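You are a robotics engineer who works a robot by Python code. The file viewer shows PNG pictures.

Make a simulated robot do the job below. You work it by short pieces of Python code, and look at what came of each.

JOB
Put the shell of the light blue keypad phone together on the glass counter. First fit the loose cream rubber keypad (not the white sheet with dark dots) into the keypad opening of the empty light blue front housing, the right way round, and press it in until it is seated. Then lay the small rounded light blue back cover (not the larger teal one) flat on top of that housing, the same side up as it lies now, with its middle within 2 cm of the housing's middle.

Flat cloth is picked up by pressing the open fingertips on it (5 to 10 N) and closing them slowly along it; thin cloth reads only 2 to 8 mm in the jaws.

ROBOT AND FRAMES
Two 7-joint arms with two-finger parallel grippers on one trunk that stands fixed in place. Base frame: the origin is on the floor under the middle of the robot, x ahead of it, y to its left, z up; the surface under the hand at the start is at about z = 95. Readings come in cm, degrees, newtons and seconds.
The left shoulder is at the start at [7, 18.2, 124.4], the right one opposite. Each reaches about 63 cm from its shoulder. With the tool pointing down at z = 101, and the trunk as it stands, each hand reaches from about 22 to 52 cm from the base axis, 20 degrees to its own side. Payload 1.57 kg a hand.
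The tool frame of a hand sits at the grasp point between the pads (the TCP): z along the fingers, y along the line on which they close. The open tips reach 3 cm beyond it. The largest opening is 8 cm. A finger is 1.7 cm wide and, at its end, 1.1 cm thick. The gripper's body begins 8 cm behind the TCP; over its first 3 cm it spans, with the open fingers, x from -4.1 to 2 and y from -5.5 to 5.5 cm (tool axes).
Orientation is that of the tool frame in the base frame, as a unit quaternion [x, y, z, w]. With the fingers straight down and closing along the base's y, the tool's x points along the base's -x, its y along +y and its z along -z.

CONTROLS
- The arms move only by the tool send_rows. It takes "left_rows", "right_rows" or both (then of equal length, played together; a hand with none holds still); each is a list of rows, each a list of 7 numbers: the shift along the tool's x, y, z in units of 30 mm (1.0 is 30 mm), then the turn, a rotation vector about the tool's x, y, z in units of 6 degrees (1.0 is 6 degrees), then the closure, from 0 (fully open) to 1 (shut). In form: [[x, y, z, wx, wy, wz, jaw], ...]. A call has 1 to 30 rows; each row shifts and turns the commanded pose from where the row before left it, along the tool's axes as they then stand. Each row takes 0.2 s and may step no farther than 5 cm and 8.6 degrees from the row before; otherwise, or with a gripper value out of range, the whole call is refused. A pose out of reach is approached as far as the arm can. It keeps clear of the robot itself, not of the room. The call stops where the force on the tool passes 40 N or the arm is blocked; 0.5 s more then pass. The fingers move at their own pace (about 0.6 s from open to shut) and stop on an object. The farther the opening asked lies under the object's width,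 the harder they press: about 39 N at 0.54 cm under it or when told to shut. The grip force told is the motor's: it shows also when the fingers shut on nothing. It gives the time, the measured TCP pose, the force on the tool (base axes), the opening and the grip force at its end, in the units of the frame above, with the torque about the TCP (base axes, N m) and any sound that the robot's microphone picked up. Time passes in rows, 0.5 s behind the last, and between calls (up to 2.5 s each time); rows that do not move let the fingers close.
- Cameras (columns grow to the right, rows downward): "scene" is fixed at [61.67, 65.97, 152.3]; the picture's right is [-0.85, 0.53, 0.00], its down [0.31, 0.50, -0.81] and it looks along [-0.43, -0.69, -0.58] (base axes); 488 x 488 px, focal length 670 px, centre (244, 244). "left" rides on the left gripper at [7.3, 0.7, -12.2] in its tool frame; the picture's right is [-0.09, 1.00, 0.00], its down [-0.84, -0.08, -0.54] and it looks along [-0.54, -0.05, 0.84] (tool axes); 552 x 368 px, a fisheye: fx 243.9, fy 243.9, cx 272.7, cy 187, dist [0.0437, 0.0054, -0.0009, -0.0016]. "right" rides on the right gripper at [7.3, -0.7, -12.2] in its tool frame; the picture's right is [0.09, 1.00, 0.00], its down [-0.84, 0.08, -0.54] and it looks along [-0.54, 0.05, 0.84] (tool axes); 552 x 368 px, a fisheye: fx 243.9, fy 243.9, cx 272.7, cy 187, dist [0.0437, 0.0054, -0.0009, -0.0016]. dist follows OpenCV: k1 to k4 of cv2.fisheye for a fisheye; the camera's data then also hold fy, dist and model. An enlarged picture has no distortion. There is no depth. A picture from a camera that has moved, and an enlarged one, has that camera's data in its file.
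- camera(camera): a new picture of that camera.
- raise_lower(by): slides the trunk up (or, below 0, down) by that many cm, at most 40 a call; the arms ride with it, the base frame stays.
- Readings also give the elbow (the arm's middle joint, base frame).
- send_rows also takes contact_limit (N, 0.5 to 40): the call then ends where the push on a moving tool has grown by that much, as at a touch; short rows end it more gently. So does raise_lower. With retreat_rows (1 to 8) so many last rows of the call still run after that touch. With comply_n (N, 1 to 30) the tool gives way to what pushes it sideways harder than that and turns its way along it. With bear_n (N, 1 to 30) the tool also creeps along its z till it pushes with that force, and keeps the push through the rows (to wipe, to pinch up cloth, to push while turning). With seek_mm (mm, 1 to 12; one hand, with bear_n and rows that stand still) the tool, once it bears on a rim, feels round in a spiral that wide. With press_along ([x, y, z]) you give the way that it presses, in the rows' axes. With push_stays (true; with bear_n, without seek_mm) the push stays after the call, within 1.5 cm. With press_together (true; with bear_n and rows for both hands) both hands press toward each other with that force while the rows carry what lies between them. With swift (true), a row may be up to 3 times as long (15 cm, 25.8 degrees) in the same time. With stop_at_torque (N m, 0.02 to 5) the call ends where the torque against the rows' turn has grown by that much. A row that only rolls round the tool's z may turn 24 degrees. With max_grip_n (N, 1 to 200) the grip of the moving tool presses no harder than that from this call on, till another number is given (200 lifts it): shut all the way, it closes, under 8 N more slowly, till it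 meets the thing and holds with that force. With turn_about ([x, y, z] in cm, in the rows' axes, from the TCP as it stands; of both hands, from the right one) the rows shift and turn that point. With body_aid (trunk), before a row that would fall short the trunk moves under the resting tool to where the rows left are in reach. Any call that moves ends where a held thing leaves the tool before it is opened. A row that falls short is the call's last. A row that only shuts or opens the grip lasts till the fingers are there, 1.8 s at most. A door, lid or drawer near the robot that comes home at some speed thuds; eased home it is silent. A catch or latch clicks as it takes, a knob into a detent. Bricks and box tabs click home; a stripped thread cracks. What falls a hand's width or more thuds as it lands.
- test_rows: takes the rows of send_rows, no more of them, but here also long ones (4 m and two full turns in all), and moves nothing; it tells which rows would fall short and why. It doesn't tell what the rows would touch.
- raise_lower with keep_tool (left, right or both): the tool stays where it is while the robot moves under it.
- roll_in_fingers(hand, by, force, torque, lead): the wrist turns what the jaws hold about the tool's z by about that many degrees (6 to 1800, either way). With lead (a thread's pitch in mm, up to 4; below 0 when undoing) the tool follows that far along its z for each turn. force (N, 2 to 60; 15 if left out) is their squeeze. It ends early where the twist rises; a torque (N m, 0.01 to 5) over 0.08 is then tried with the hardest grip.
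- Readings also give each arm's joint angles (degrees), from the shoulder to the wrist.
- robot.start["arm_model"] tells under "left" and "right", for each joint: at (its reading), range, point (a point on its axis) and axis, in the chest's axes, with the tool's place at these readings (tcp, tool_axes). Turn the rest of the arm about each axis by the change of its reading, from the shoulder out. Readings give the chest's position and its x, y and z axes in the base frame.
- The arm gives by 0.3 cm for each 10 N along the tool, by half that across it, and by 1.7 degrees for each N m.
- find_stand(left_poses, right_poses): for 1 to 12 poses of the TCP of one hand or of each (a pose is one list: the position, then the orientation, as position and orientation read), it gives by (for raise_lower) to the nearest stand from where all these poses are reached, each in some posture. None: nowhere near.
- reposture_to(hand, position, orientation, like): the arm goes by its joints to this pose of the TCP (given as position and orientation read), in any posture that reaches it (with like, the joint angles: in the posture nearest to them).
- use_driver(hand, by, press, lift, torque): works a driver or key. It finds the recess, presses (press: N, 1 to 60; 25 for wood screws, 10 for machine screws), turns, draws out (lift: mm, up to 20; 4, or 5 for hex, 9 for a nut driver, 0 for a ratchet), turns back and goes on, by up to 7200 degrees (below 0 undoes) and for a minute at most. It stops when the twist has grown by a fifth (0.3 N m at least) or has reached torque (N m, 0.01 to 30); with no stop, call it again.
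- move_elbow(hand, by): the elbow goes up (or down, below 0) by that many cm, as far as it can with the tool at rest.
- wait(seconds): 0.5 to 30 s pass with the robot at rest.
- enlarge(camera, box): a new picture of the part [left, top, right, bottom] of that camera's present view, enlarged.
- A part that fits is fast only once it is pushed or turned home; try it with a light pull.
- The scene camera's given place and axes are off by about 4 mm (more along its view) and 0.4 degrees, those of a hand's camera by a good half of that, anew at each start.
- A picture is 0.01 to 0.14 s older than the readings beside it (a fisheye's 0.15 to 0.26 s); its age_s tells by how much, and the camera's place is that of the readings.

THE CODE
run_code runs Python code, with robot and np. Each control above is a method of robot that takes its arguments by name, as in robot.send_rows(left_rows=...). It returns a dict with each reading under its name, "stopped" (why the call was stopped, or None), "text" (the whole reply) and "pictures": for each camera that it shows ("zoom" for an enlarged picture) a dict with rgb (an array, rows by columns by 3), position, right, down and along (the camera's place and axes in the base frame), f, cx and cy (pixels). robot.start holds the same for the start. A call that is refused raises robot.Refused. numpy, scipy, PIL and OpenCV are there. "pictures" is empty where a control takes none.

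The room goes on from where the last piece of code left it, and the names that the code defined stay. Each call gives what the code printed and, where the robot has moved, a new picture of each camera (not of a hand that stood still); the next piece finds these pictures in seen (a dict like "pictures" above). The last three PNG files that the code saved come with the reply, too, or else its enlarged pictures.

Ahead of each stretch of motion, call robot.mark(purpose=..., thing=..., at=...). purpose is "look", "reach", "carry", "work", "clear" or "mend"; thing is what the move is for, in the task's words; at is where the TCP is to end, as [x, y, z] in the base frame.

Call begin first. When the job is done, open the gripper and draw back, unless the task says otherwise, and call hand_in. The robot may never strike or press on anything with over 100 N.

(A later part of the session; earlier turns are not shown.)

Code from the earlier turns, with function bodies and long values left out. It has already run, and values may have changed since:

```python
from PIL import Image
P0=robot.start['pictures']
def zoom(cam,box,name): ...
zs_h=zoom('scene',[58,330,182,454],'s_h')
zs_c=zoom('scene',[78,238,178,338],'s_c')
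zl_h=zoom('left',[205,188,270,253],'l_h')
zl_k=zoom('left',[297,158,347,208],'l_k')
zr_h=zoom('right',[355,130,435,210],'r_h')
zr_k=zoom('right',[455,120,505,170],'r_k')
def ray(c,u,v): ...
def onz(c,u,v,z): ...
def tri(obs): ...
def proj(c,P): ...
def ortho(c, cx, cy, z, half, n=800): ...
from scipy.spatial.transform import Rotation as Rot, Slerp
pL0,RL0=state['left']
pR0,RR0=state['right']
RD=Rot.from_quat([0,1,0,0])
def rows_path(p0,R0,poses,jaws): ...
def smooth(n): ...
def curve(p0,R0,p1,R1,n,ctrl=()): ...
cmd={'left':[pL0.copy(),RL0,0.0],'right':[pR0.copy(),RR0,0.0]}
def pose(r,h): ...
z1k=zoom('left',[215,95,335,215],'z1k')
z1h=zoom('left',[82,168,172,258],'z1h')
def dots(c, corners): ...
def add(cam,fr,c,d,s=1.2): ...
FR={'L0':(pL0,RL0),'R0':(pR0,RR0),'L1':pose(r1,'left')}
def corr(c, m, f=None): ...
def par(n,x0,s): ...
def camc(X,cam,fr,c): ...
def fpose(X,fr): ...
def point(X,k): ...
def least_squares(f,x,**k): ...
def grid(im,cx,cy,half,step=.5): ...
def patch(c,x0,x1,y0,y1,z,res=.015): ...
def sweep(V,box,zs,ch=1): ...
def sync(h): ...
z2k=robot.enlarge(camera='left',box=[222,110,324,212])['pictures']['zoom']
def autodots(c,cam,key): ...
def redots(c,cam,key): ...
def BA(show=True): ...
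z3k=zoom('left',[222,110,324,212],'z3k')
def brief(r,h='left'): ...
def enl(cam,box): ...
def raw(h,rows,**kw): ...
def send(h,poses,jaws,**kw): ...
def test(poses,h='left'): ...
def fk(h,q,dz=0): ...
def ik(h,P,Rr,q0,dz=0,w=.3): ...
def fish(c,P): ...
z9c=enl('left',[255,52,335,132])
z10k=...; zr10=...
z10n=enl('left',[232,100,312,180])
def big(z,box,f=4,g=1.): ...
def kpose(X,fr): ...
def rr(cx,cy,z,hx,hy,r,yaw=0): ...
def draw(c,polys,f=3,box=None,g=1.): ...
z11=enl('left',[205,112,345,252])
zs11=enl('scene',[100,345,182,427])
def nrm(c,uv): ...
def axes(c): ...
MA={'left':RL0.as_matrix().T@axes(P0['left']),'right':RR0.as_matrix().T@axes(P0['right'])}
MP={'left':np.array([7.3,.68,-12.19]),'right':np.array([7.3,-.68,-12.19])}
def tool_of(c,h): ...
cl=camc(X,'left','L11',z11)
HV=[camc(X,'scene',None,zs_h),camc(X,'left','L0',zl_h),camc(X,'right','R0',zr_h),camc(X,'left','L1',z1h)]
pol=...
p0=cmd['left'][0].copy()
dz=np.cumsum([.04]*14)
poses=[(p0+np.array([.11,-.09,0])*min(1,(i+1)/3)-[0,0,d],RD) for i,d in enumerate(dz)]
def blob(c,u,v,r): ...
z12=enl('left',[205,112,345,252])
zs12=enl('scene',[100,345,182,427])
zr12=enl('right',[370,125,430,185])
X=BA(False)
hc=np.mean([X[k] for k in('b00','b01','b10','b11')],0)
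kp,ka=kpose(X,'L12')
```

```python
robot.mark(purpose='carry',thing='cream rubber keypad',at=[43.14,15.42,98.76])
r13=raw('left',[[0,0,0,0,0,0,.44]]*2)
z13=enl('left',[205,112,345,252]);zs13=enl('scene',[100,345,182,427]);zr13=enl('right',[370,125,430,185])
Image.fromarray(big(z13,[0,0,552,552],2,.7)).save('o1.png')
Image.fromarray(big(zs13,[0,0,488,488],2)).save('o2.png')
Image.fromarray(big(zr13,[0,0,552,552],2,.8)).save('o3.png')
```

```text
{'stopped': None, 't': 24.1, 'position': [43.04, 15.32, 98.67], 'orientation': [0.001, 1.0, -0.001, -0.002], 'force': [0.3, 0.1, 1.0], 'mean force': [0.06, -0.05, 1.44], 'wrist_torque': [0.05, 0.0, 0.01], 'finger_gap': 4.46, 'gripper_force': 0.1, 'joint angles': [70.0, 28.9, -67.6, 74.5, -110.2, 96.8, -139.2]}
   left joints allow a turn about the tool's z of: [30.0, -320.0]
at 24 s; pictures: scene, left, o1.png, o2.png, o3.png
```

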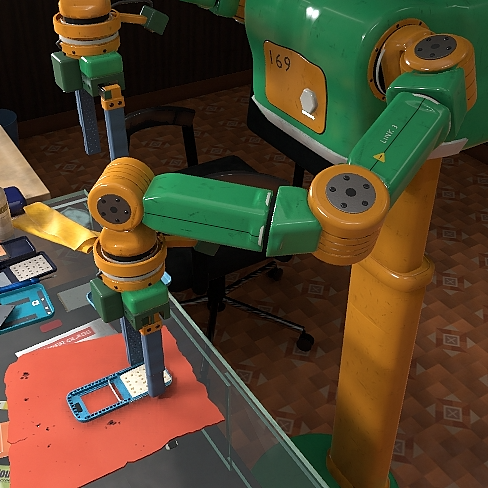

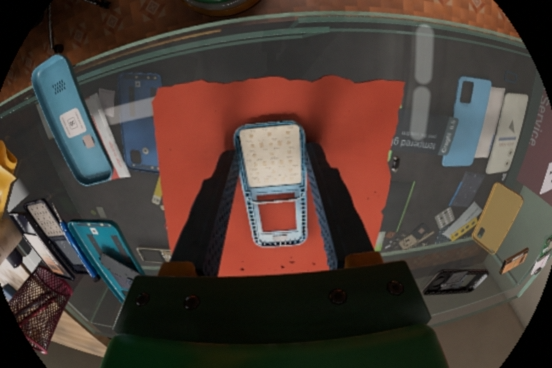

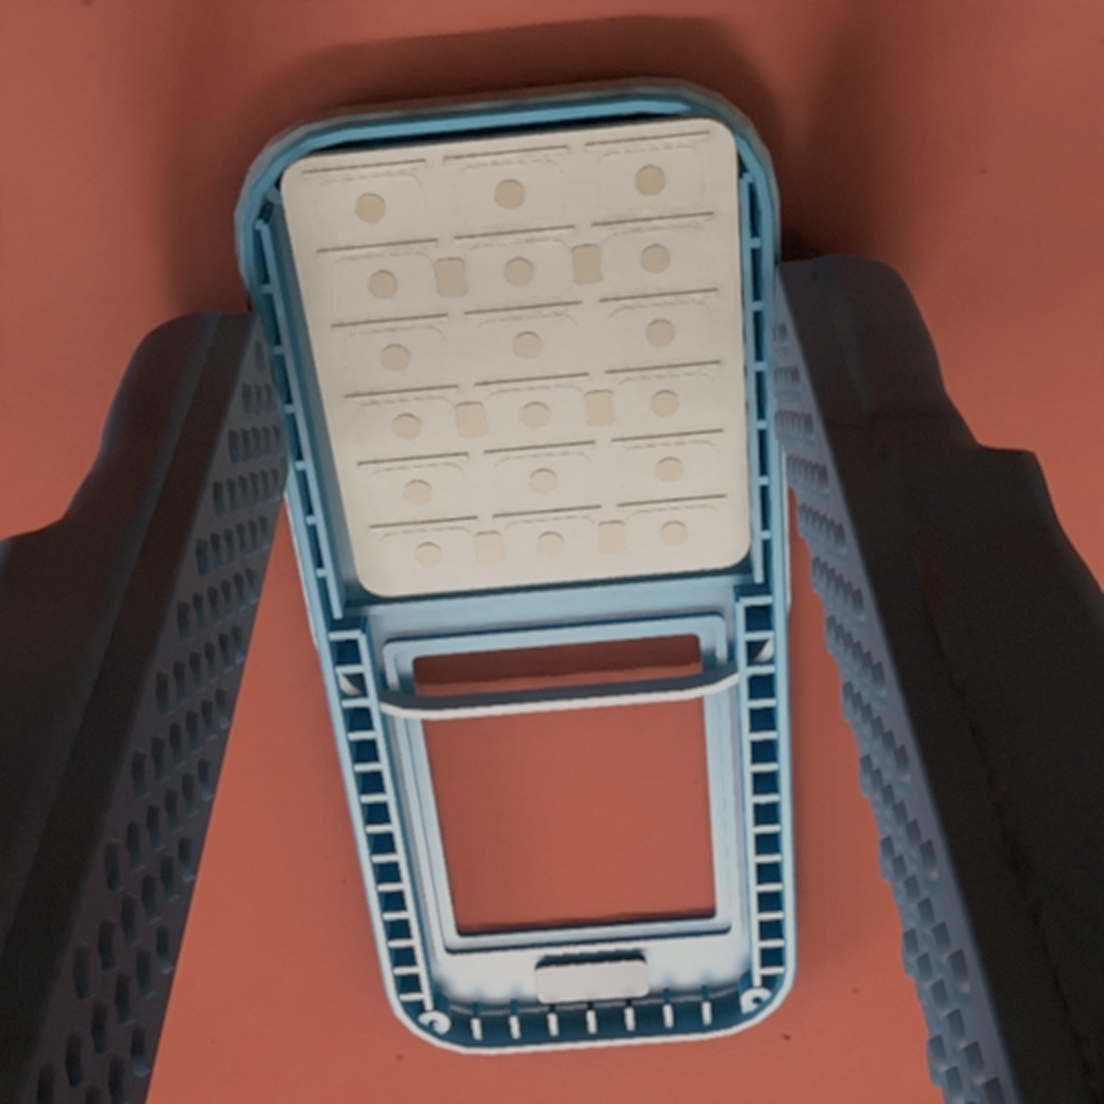

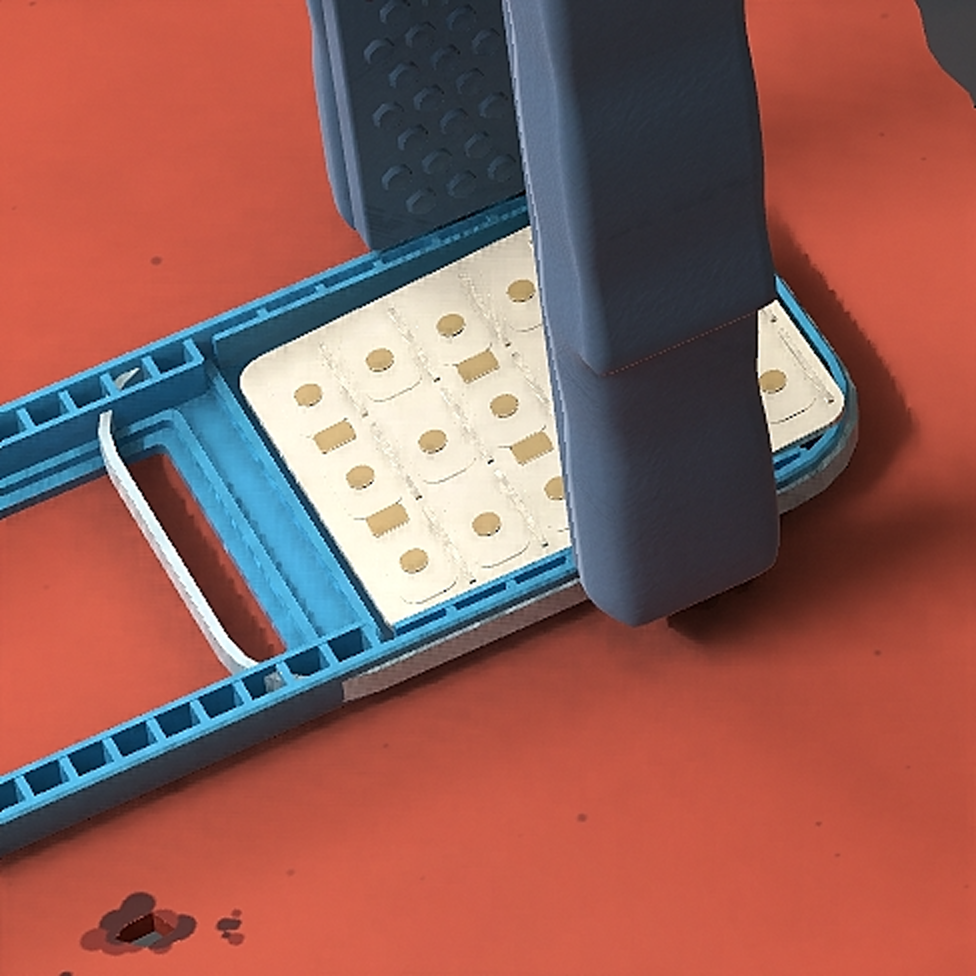

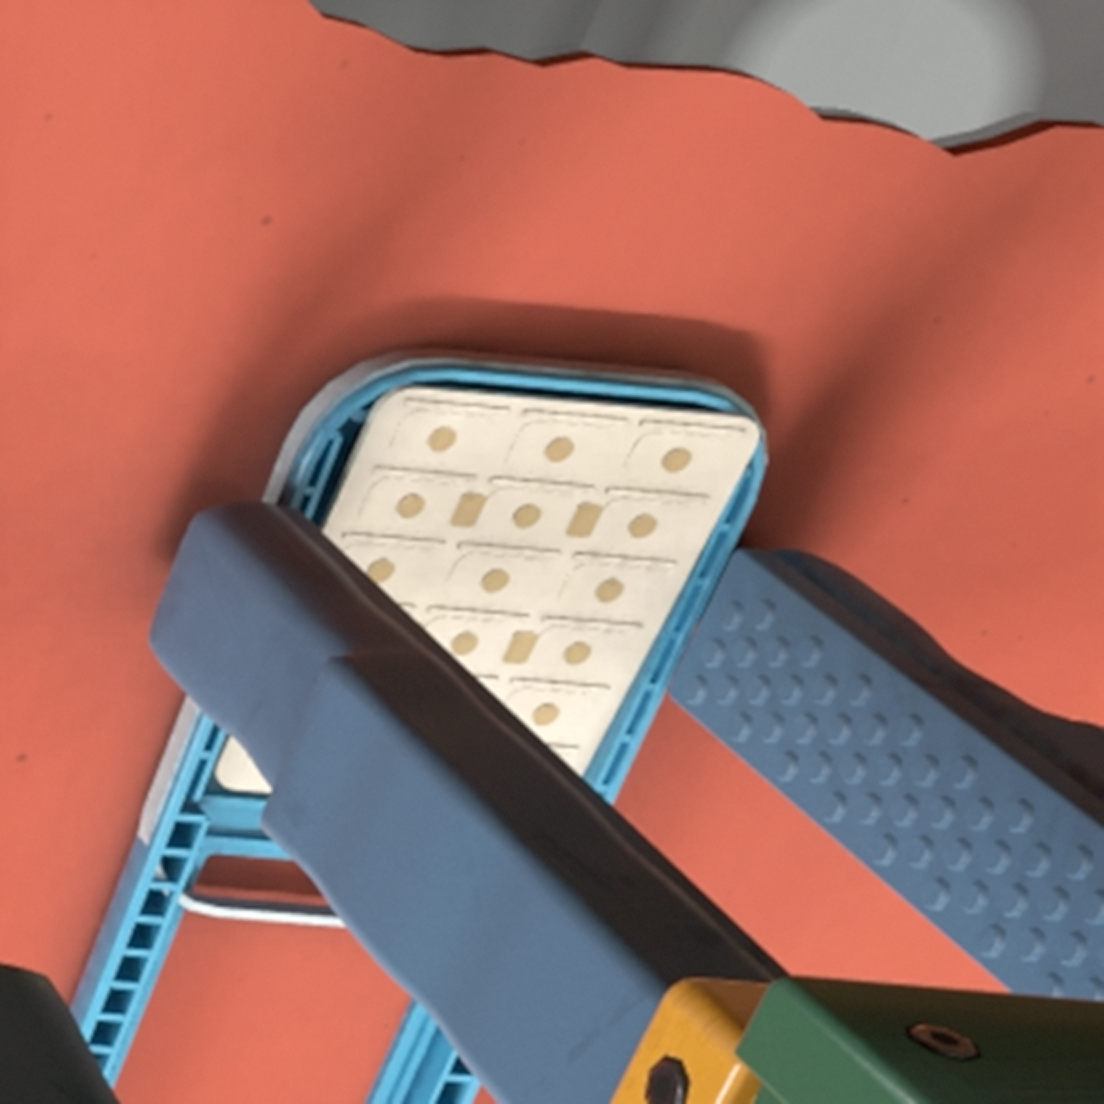

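```python
FR['L13']=tool_of(z13,'left');par('kB',[43.2,15.45,95.7,0,5,0],[2,2,2,20,20,20])
add('left','L13',z13,{('k','B')+k:v for k,v in dots(z13,[[185,104],[325,90],[214,277],[337,266]]).items()},.6)
add('left','L13',z13,{'b10':(434/2,1023/2),'b11':(756/2,1001/2)},.8)
add('scene',None,zs13,{('k','B')+k:(u/2,v/2) for k,(u,v) in {(5,0):(308,395),(4,0):(380,360),(3,0):(451,325),(5,1):(360,477),(4,1):(432.5,441),(3,1):(504,405.5),(5,2):(413,560.5),(4,2):(486,524),(0,2):(772.5,381)}.items()},.6)
add('right','R10',zr13,{('k','B')+k:((u-.7)/2,(v-1)/2) for k,(u,v) in {(0,0):(442,438.5),(0,1):(559,449),(0,2):(677,460),(1,0):(410.5,505.5),(1,1):(526.5,515.5),(1,2):(642.5,525.5),(2,1):(495,580),(2,2):(609,590),(3,2):(577,652.5),(4,2):(545.5,714)}.items()},.8)
X=BA(False);hc=np.mean([X[k] for k in('b00','b01','b10','b11')],0)
print(X['kB'],X['kB'][:3]-hc)
for s in(-1,1):print(point(X,('k','B',2.5+s*2.33/.74,1))-hc)
zz13=enl('left',[228,112,312,160]);Image.fromarray(big(zz13,[0,0,552,552],3,.7)).save('o1.png')
c=camc(X,'left','L10',z10n)
o=ortho(c,hc[0]-4.5,hc[1],hc[2]+.1,2.6,1200);o=(255*(o/255.)**.5).astype(np.uint8)
Image.fromarray(grid(o,-4.5,0,2.6,.2)[400:1000]).save('o2.png')
```

```text
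rms 0.39617529865236417
[43.227 15.483 95.66   0.094  4.972  0.19 ] [-3.022  0.052  0.029]
[-5.351  0.044  0.232]
[-0.693  0.06  -0.173]
at 24 s; pictures: o1.png, o2.png
```

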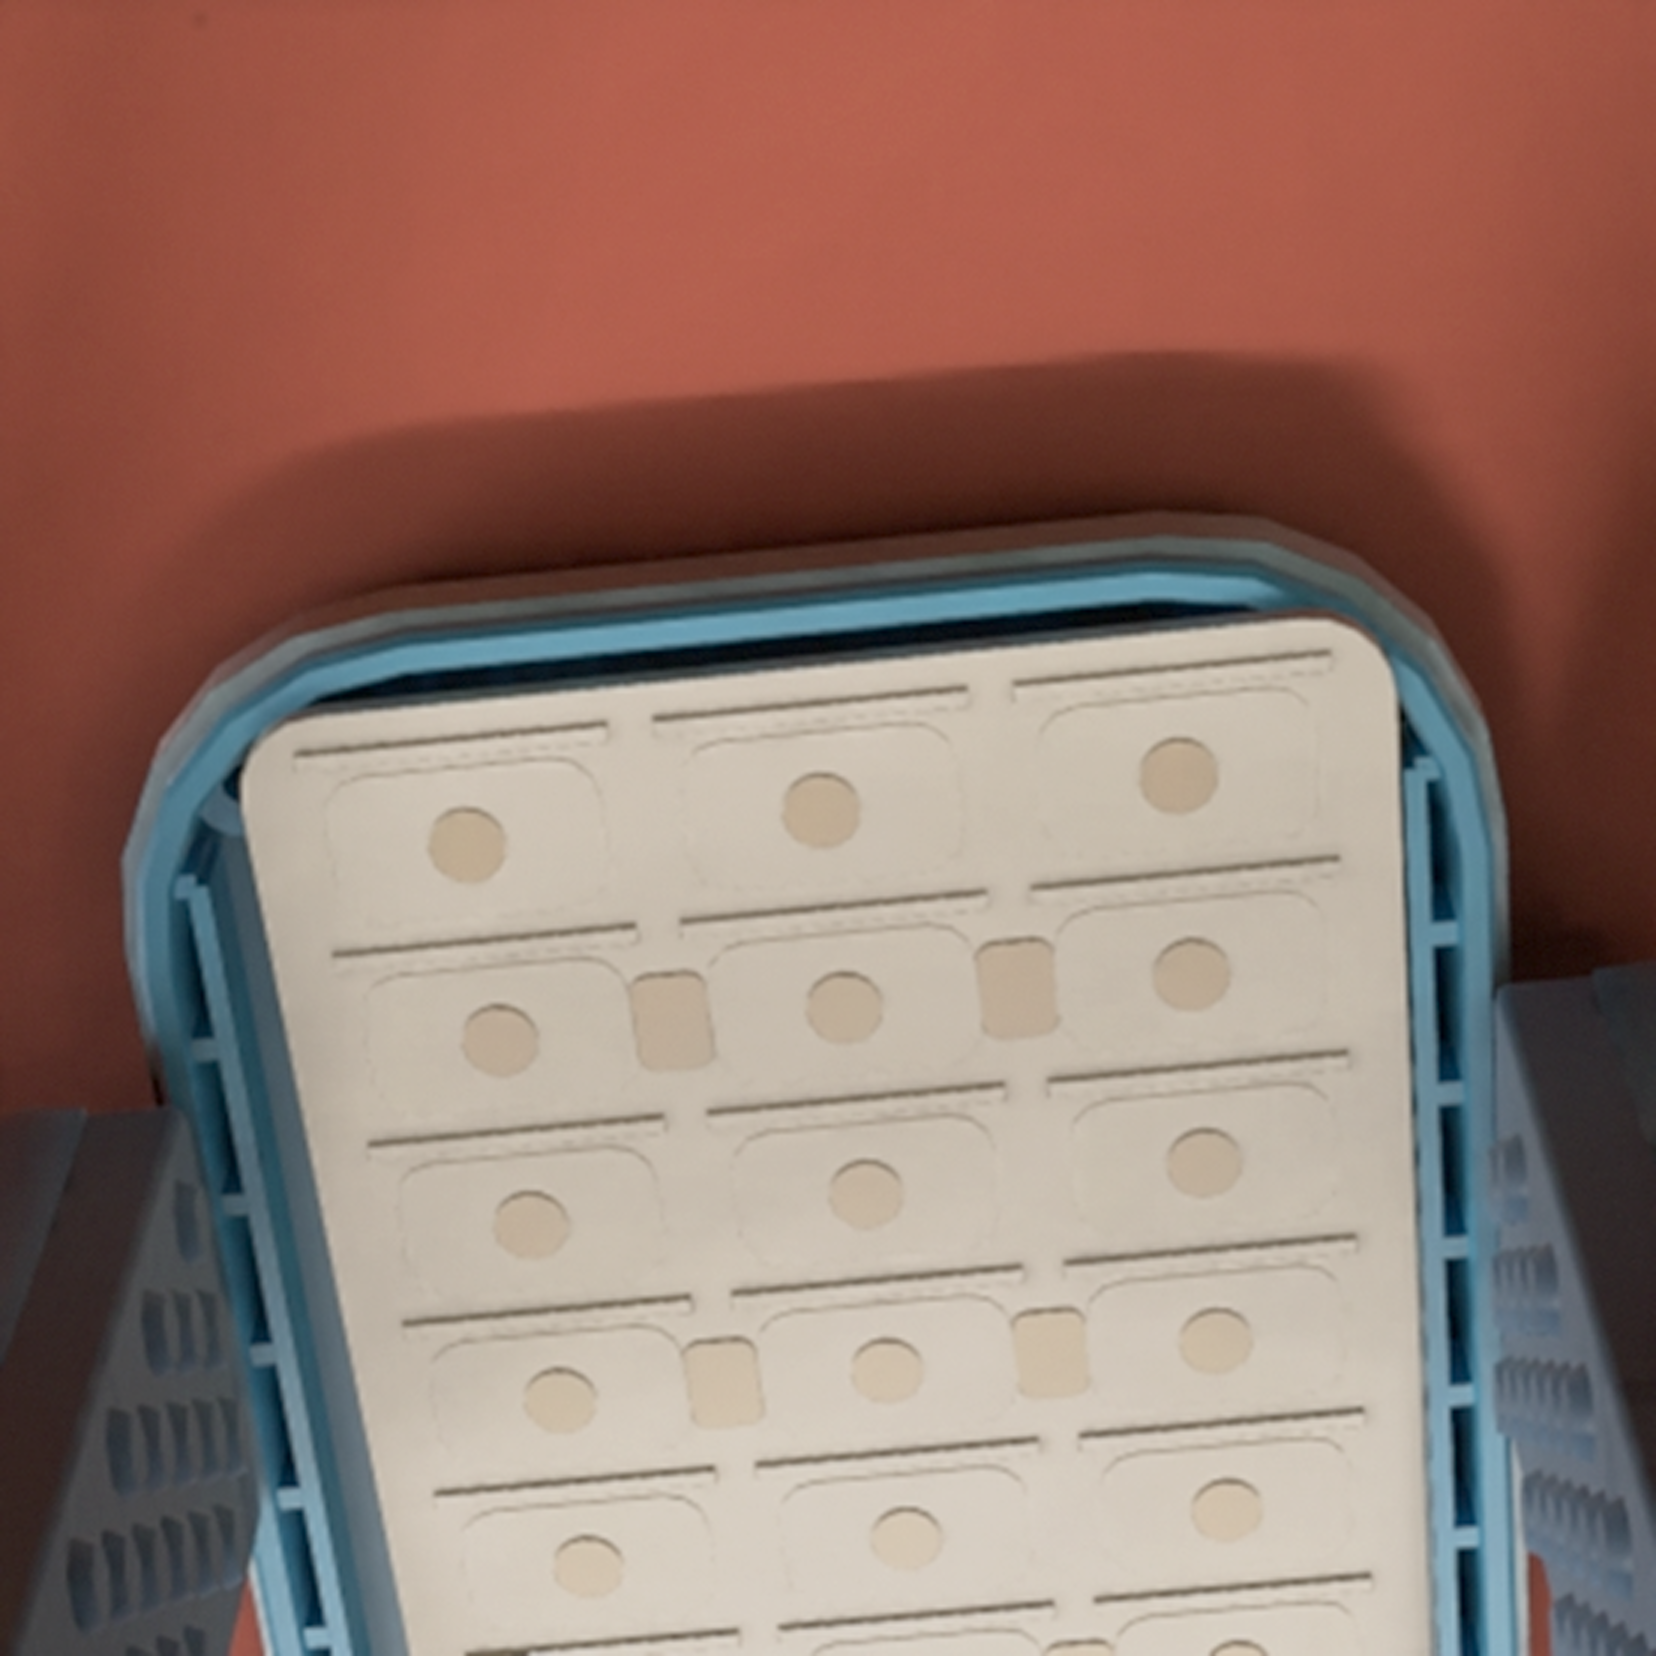

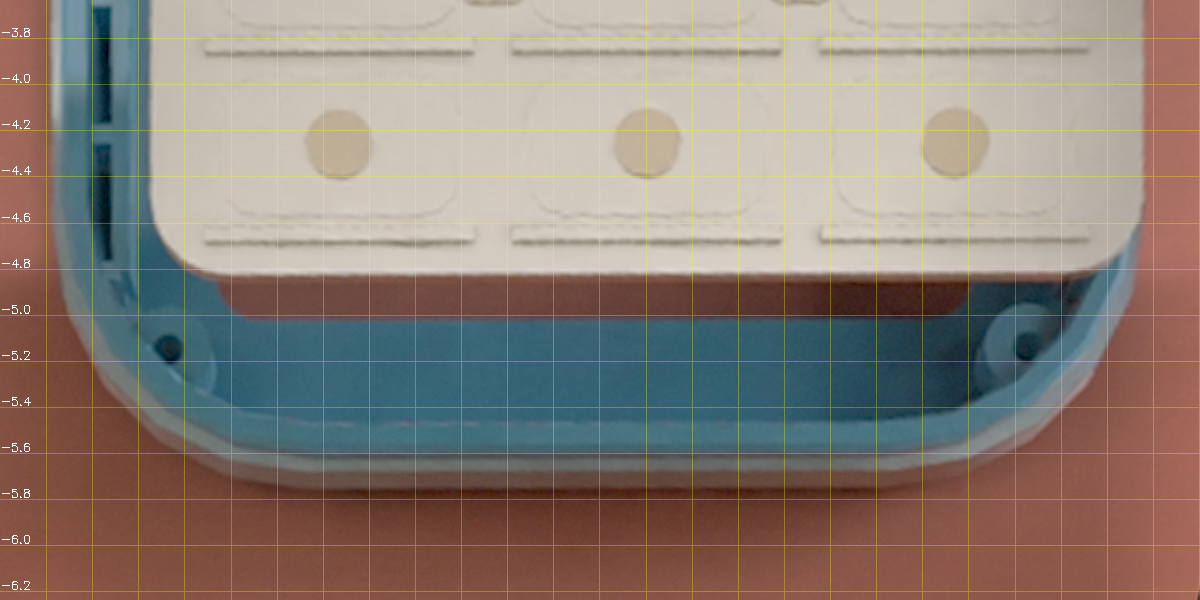

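```python
cmd['left'][:2]=[np.array([43.1,15.37,98.72]),RD];p0=cmd['left'][0].copy()
robot.mark(purpose='reach',thing='cream rubber keypad',at=[42.5,15.37,98.8])
offs=[[0,0,.3],[-.05,0,.6],[-.2,0,.75],[-.35,0,.8],[-.5,0,.8],[-.6,0,.7],[-.6,0,.6],[-.6,0,.5]]
r14=send('left',[(p0+o,RD) for o in np.array(offs)],[.44,.44,.55,.75,.95,1,1,1])
p0=cmd['left'][0].copy()
r15=send('left',[(p0-[0,0,d],RD) for d in np.cumsum([.1,.1]+[.04]*12)],1.,contact_limit=2)
def shots(tag=''):
    a=enl('left',[222,110,334,222]);b=enl('scene',[100,345,182,427]);c=enl('right',[370,125,430,185])
    Image.fromarray(big(a,[0,0,552,552],2,.7)).save('o1.png');Image.fromarray(big(b,[0,0,488,488],2)).save('o2.png');Image.fromarray(big(c,[0,0,552,552],2,.8)).save('o3.png');return a,b,c
z15,zs15,zr15=shots()
```

```text
{'stopped': None, 't': 26.1, 'position': [42.59, 15.34, 99.31], 'orientation': [0.002, 1.0, 0.001, -0.002], 'force': [0.2, 0.0, 0.4], 'wrist_torque': [-0.03, 0.02, 0.01], 'finger_gap': 2.02, 'gripper_force': 0.0, 'joint angles': [70.2, 30.0, -67.4, 77.4, -109.6, 98.0, -137.6]}
   left joints allow a turn about the tool's z of: [30.0, -320.0]
{'stopped': "stopped in row 13 (left hand): the force on the tool changed by as much as was asked; the commanded pose now lies on the row's line, as far along as the tool got", 't': 29.4, 'position': [42.6, 15.37, 98.88], 'orientation': [0.001, 1.0, 0.0, -0.001], 'force': [-0.3, -0.7, 2.1], 'wrist_torque': [-0.01, 0.0, -0.03], 'finger_gap': 0.02, 'gripper_force': 1.1, 'joint angles': [69.6, 30.2, -67.6, 77.4, -109.9, 97.1, -137.6]}
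   left joints allow a turn about the tool's z of: [30.0, -320.0]
at 29 s; pictures: scene, left, o1.png, o2.png, o3.png
```

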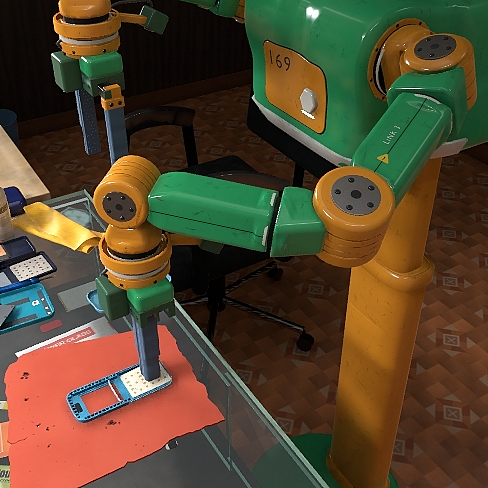

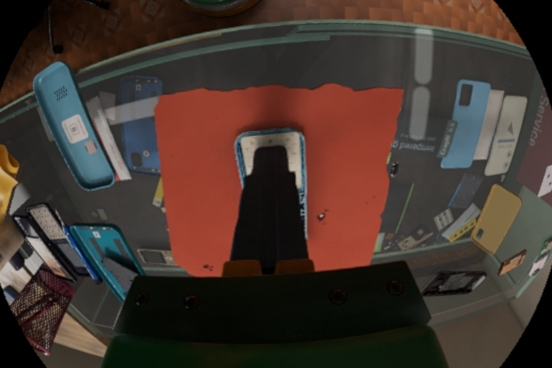

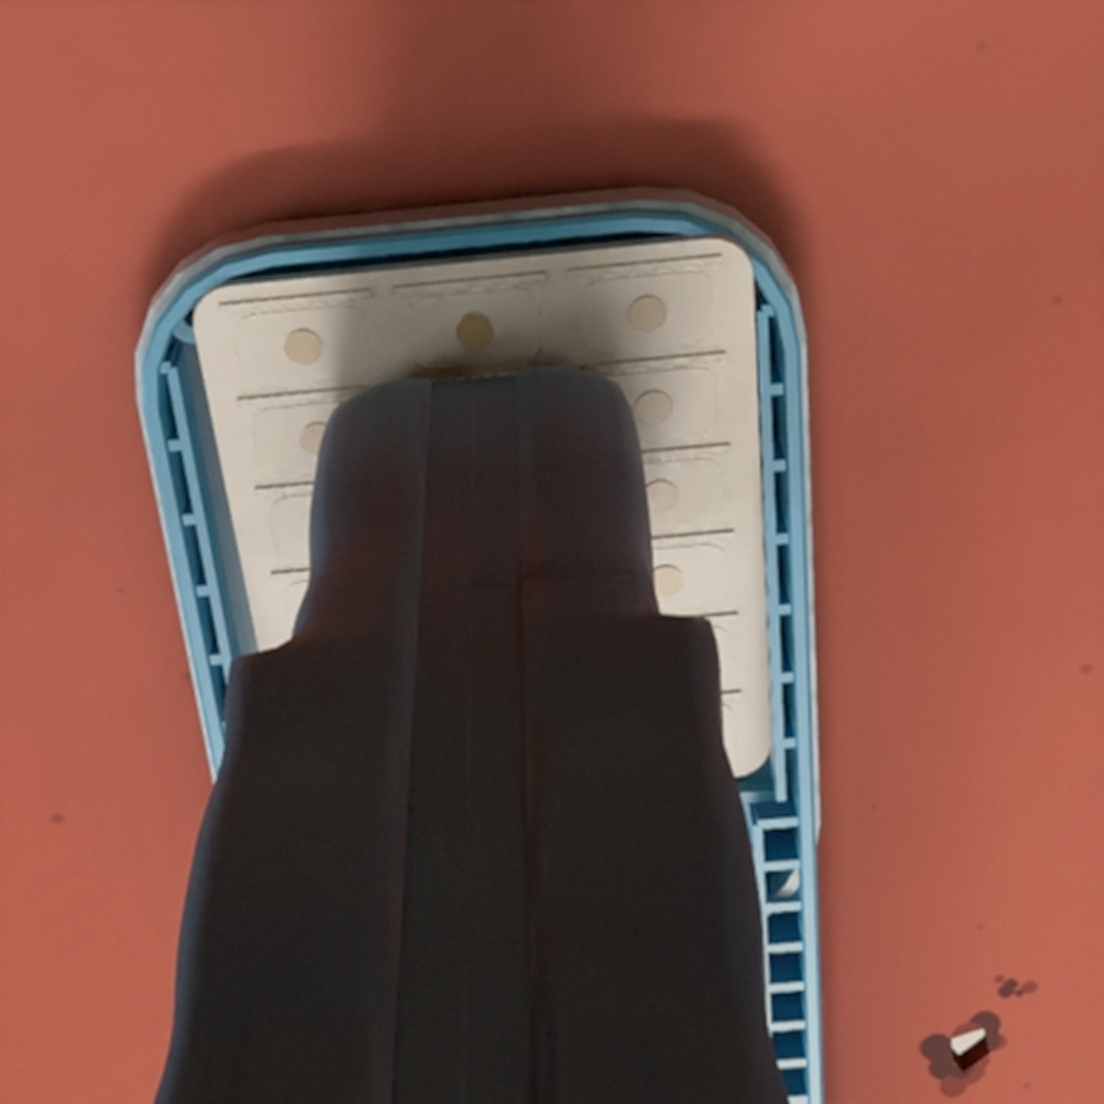

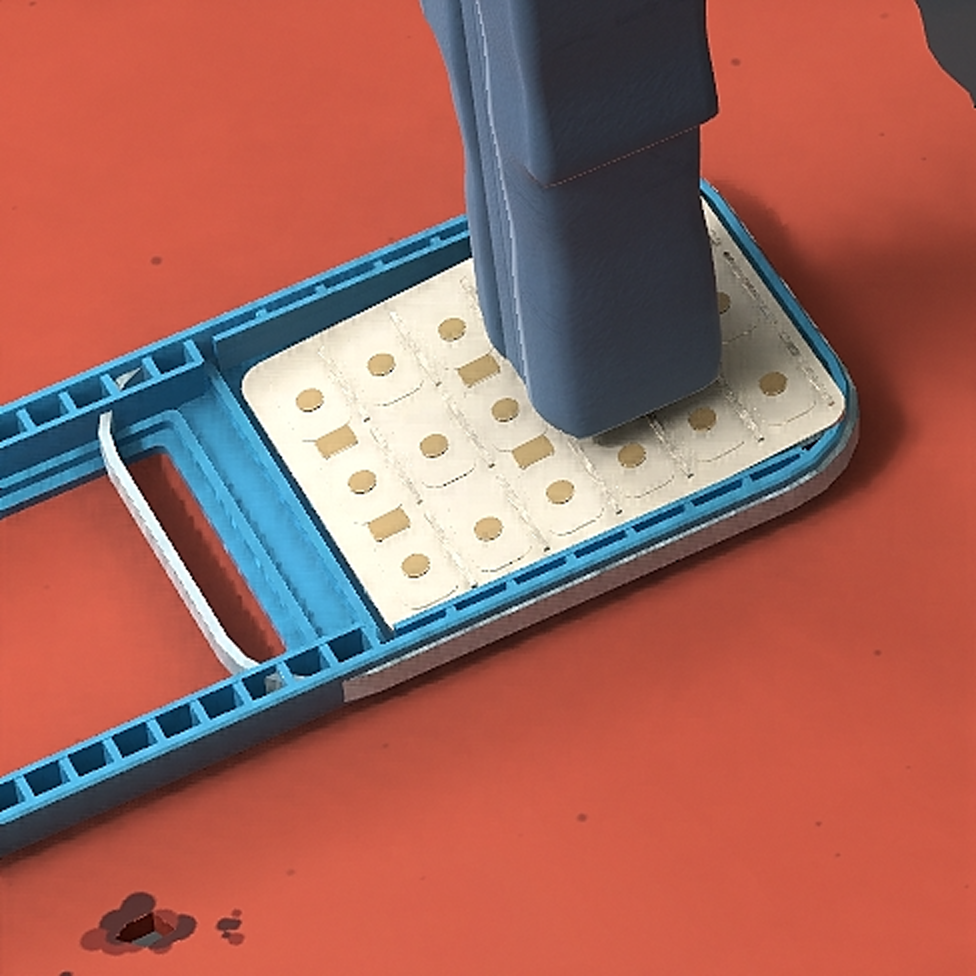

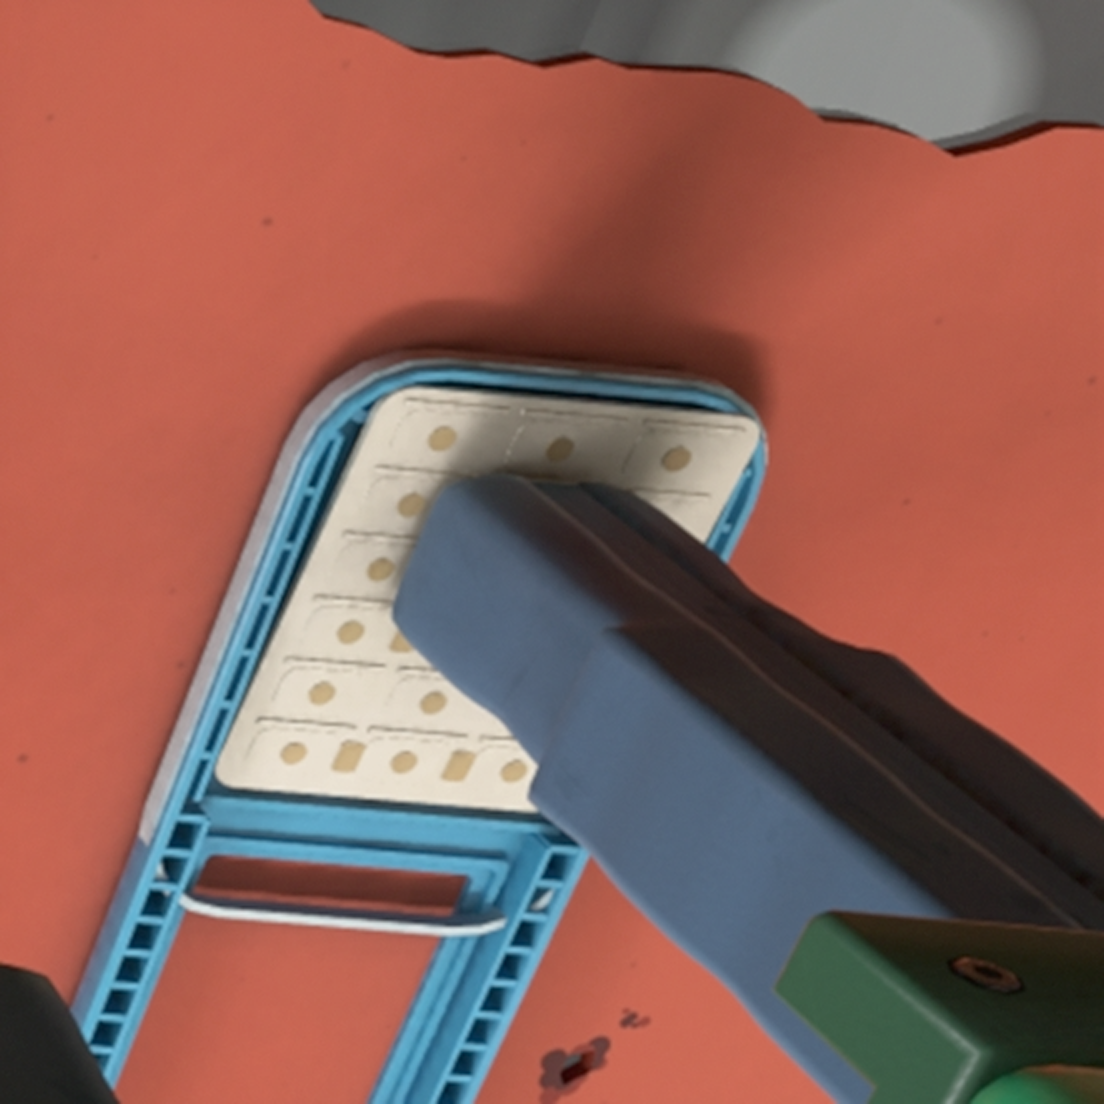

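```python
robot.mark(purpose='work',thing='cream rubber keypad',at=[42.8,15.32,98.5])
r16=raw('left',[[-.04/3,-.01/3,0,0,0,0,1.]]*6+[[0,0,0,0,0,0,1.]]*2,bear_n=3)
z16,zs16,zr16=shots()
```

```text
{'stopped': None, 't': 31.4, 'position': [42.69, 15.31, 98.45], 'orientation': [0.001, 1.0, 0.0, -0.001], 'force': [-0.2, -0.2, 0.3], 'mean force': [-0.25, 0.1, 0.06], 'wrist_torque': [0.0, -0.01, 0.01], 'finger_gap': 0.02, 'gripper_force': 1.2, 'joint angles': [69.4, 29.7, -67.9, 76.5, -110.2, 96.5, -138.0]}
   left joints allow a turn about the tool's z of: [30.0, -320.0]
   heard: snap
at 31 s; pictures: scene, left, o1.png, o2.png, o3.png
```

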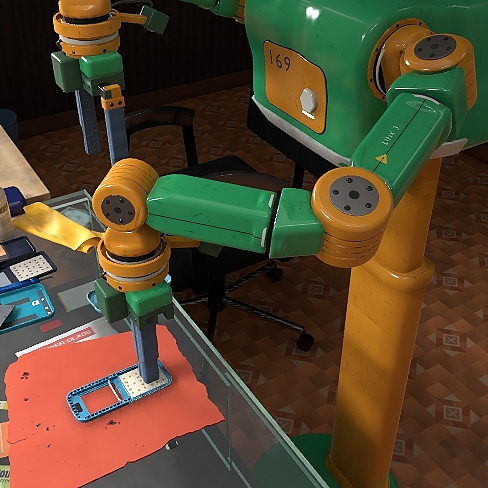

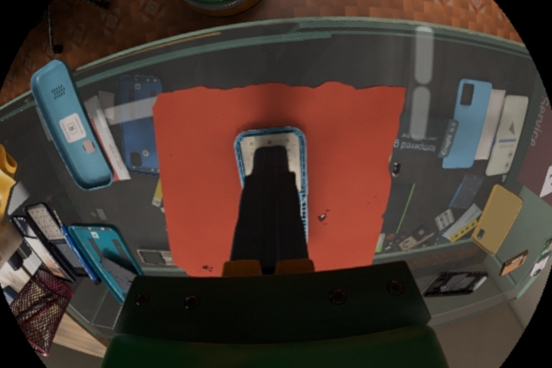

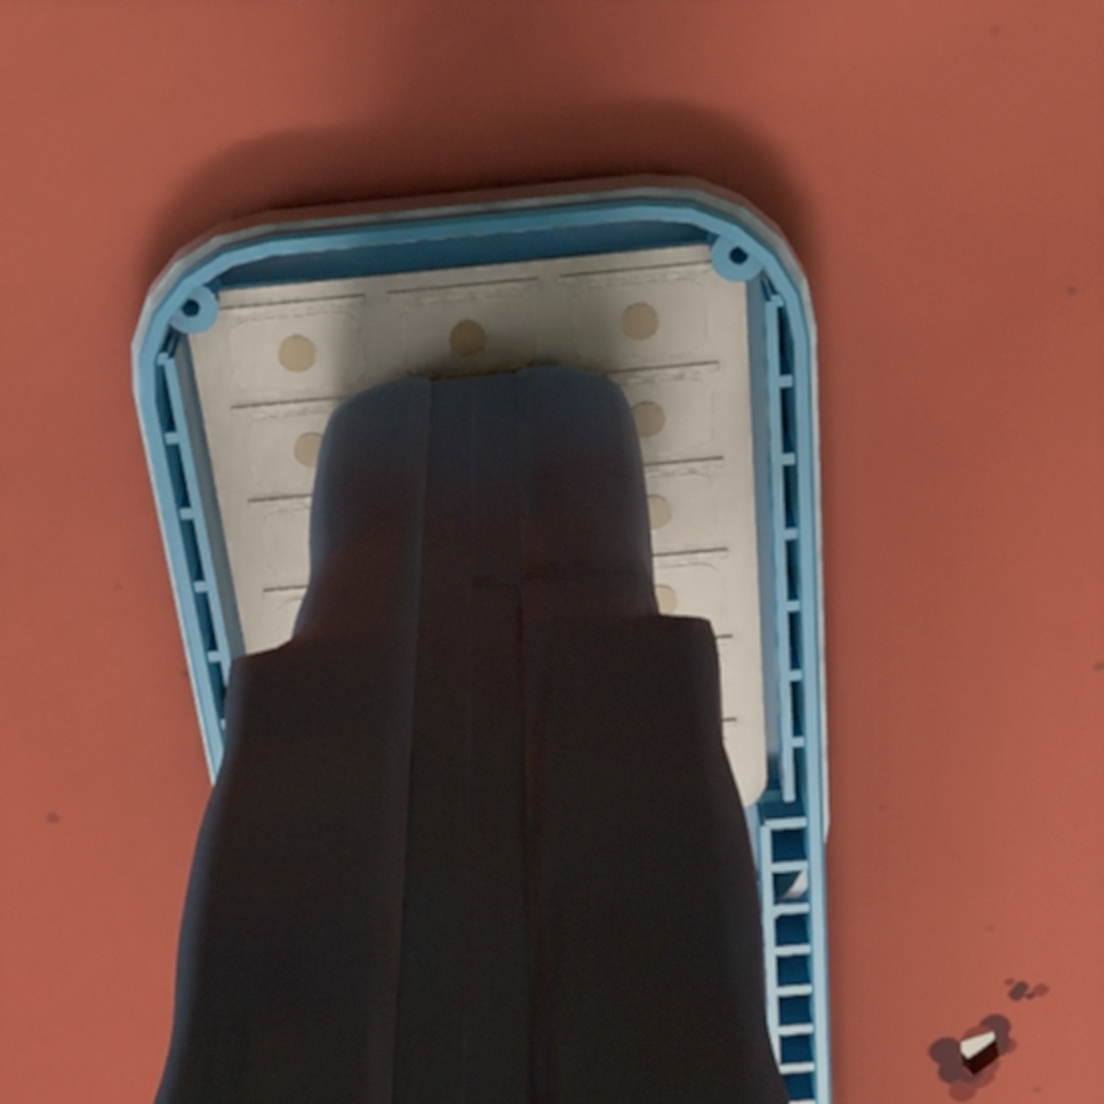

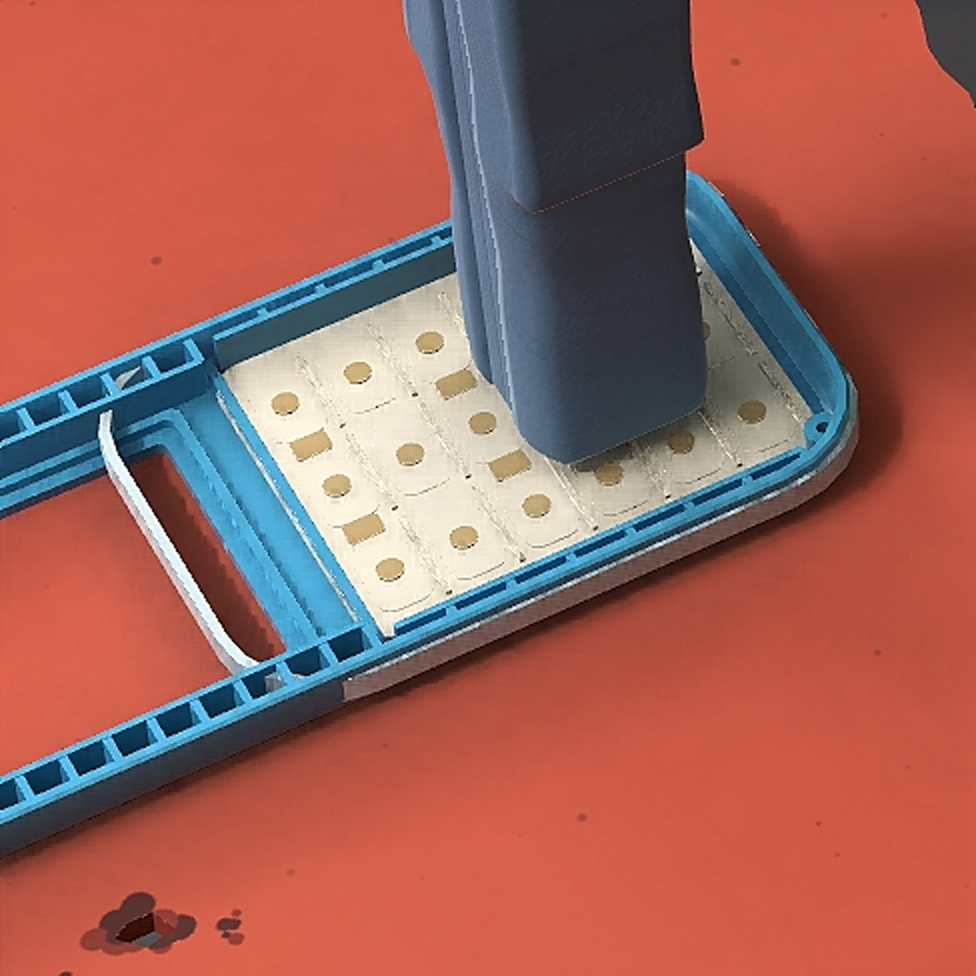

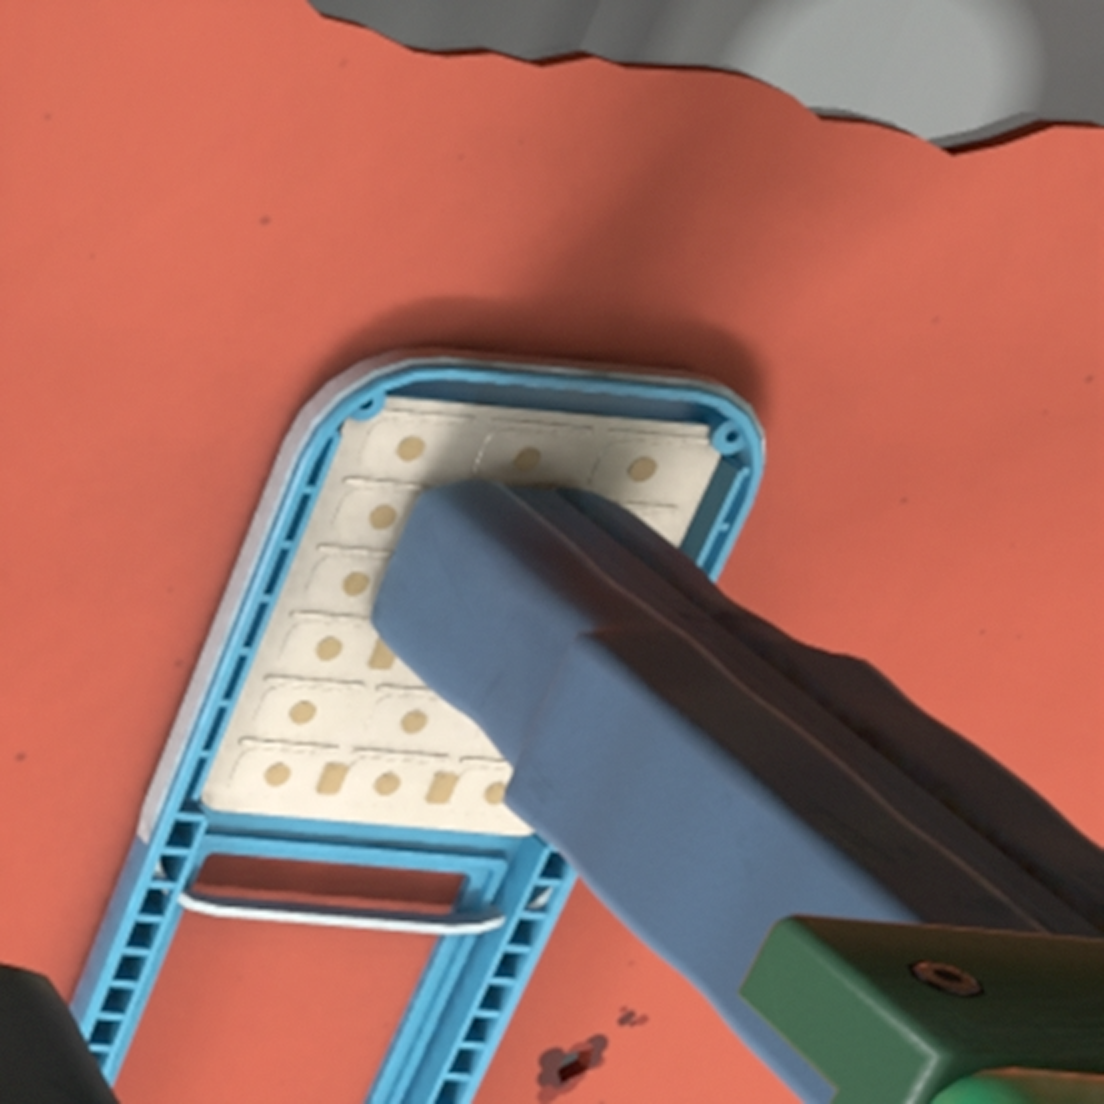

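```python
robot.mark(purpose='work',thing='cream rubber keypad',at=[42.7,15.31,98.38])
r17=raw('left',[[0,0,0,0,0,0,1.]]*7,bear_n=10)
zs17=enl('scene',[100,345,182,427]);zr17=enl('right',[370,125,430,185])
Image.fromarray(np.hstack([big(zs17,[0,0,488,488],1.5),big(zr17,[0,0,488,488],1.5)])).save('o1.png')
z17c=enl('left',[10,55,150,195]);zr17c=enl('right',[255,58,355,158])
CV=[camc(X,'scene',None,zs_c),camc(X,'right','R10',zr17c),corr(z17c,X['left']),corr(z9c,X['left'])]
print('label',sweep(CV[:3],(36.5,41,-1.3,1.3),np.arange(94.6,96.5,.02),0))
for z,nm in[(95.8,'o2')]:
    Image.fromarray(np.hstack([grid(ortho(c,38,0,z,7,900),38,0,7,1)[:,:] [:,np.r_[0:35,235:680]] for c in CV])).save(nm+'.png')
```

```text
{'stopped': None, 't': 32.9, 'position': [42.69, 15.3, 98.42], 'orientation': [0.001, 1.0, 0.0, 0.002], 'force': [0.9, 0.7, 8.6], 'mean force': [0.71, 0.55, 9.06], 'wrist_torque': [0.01, -0.02, 0.01], 'finger_gap': 0.02, 'gripper_force': 1.3, 'joint angles': [69.4, 29.5, -68.0, 75.8, -110.4, 96.2, -138.4]}
   left joints allow a turn about the tool's z of: [30.0, -320.0]
label (np.float64(95.12), np.float64(0.4))
at 33 s; pictures: scene, o1.png, o2.png
```

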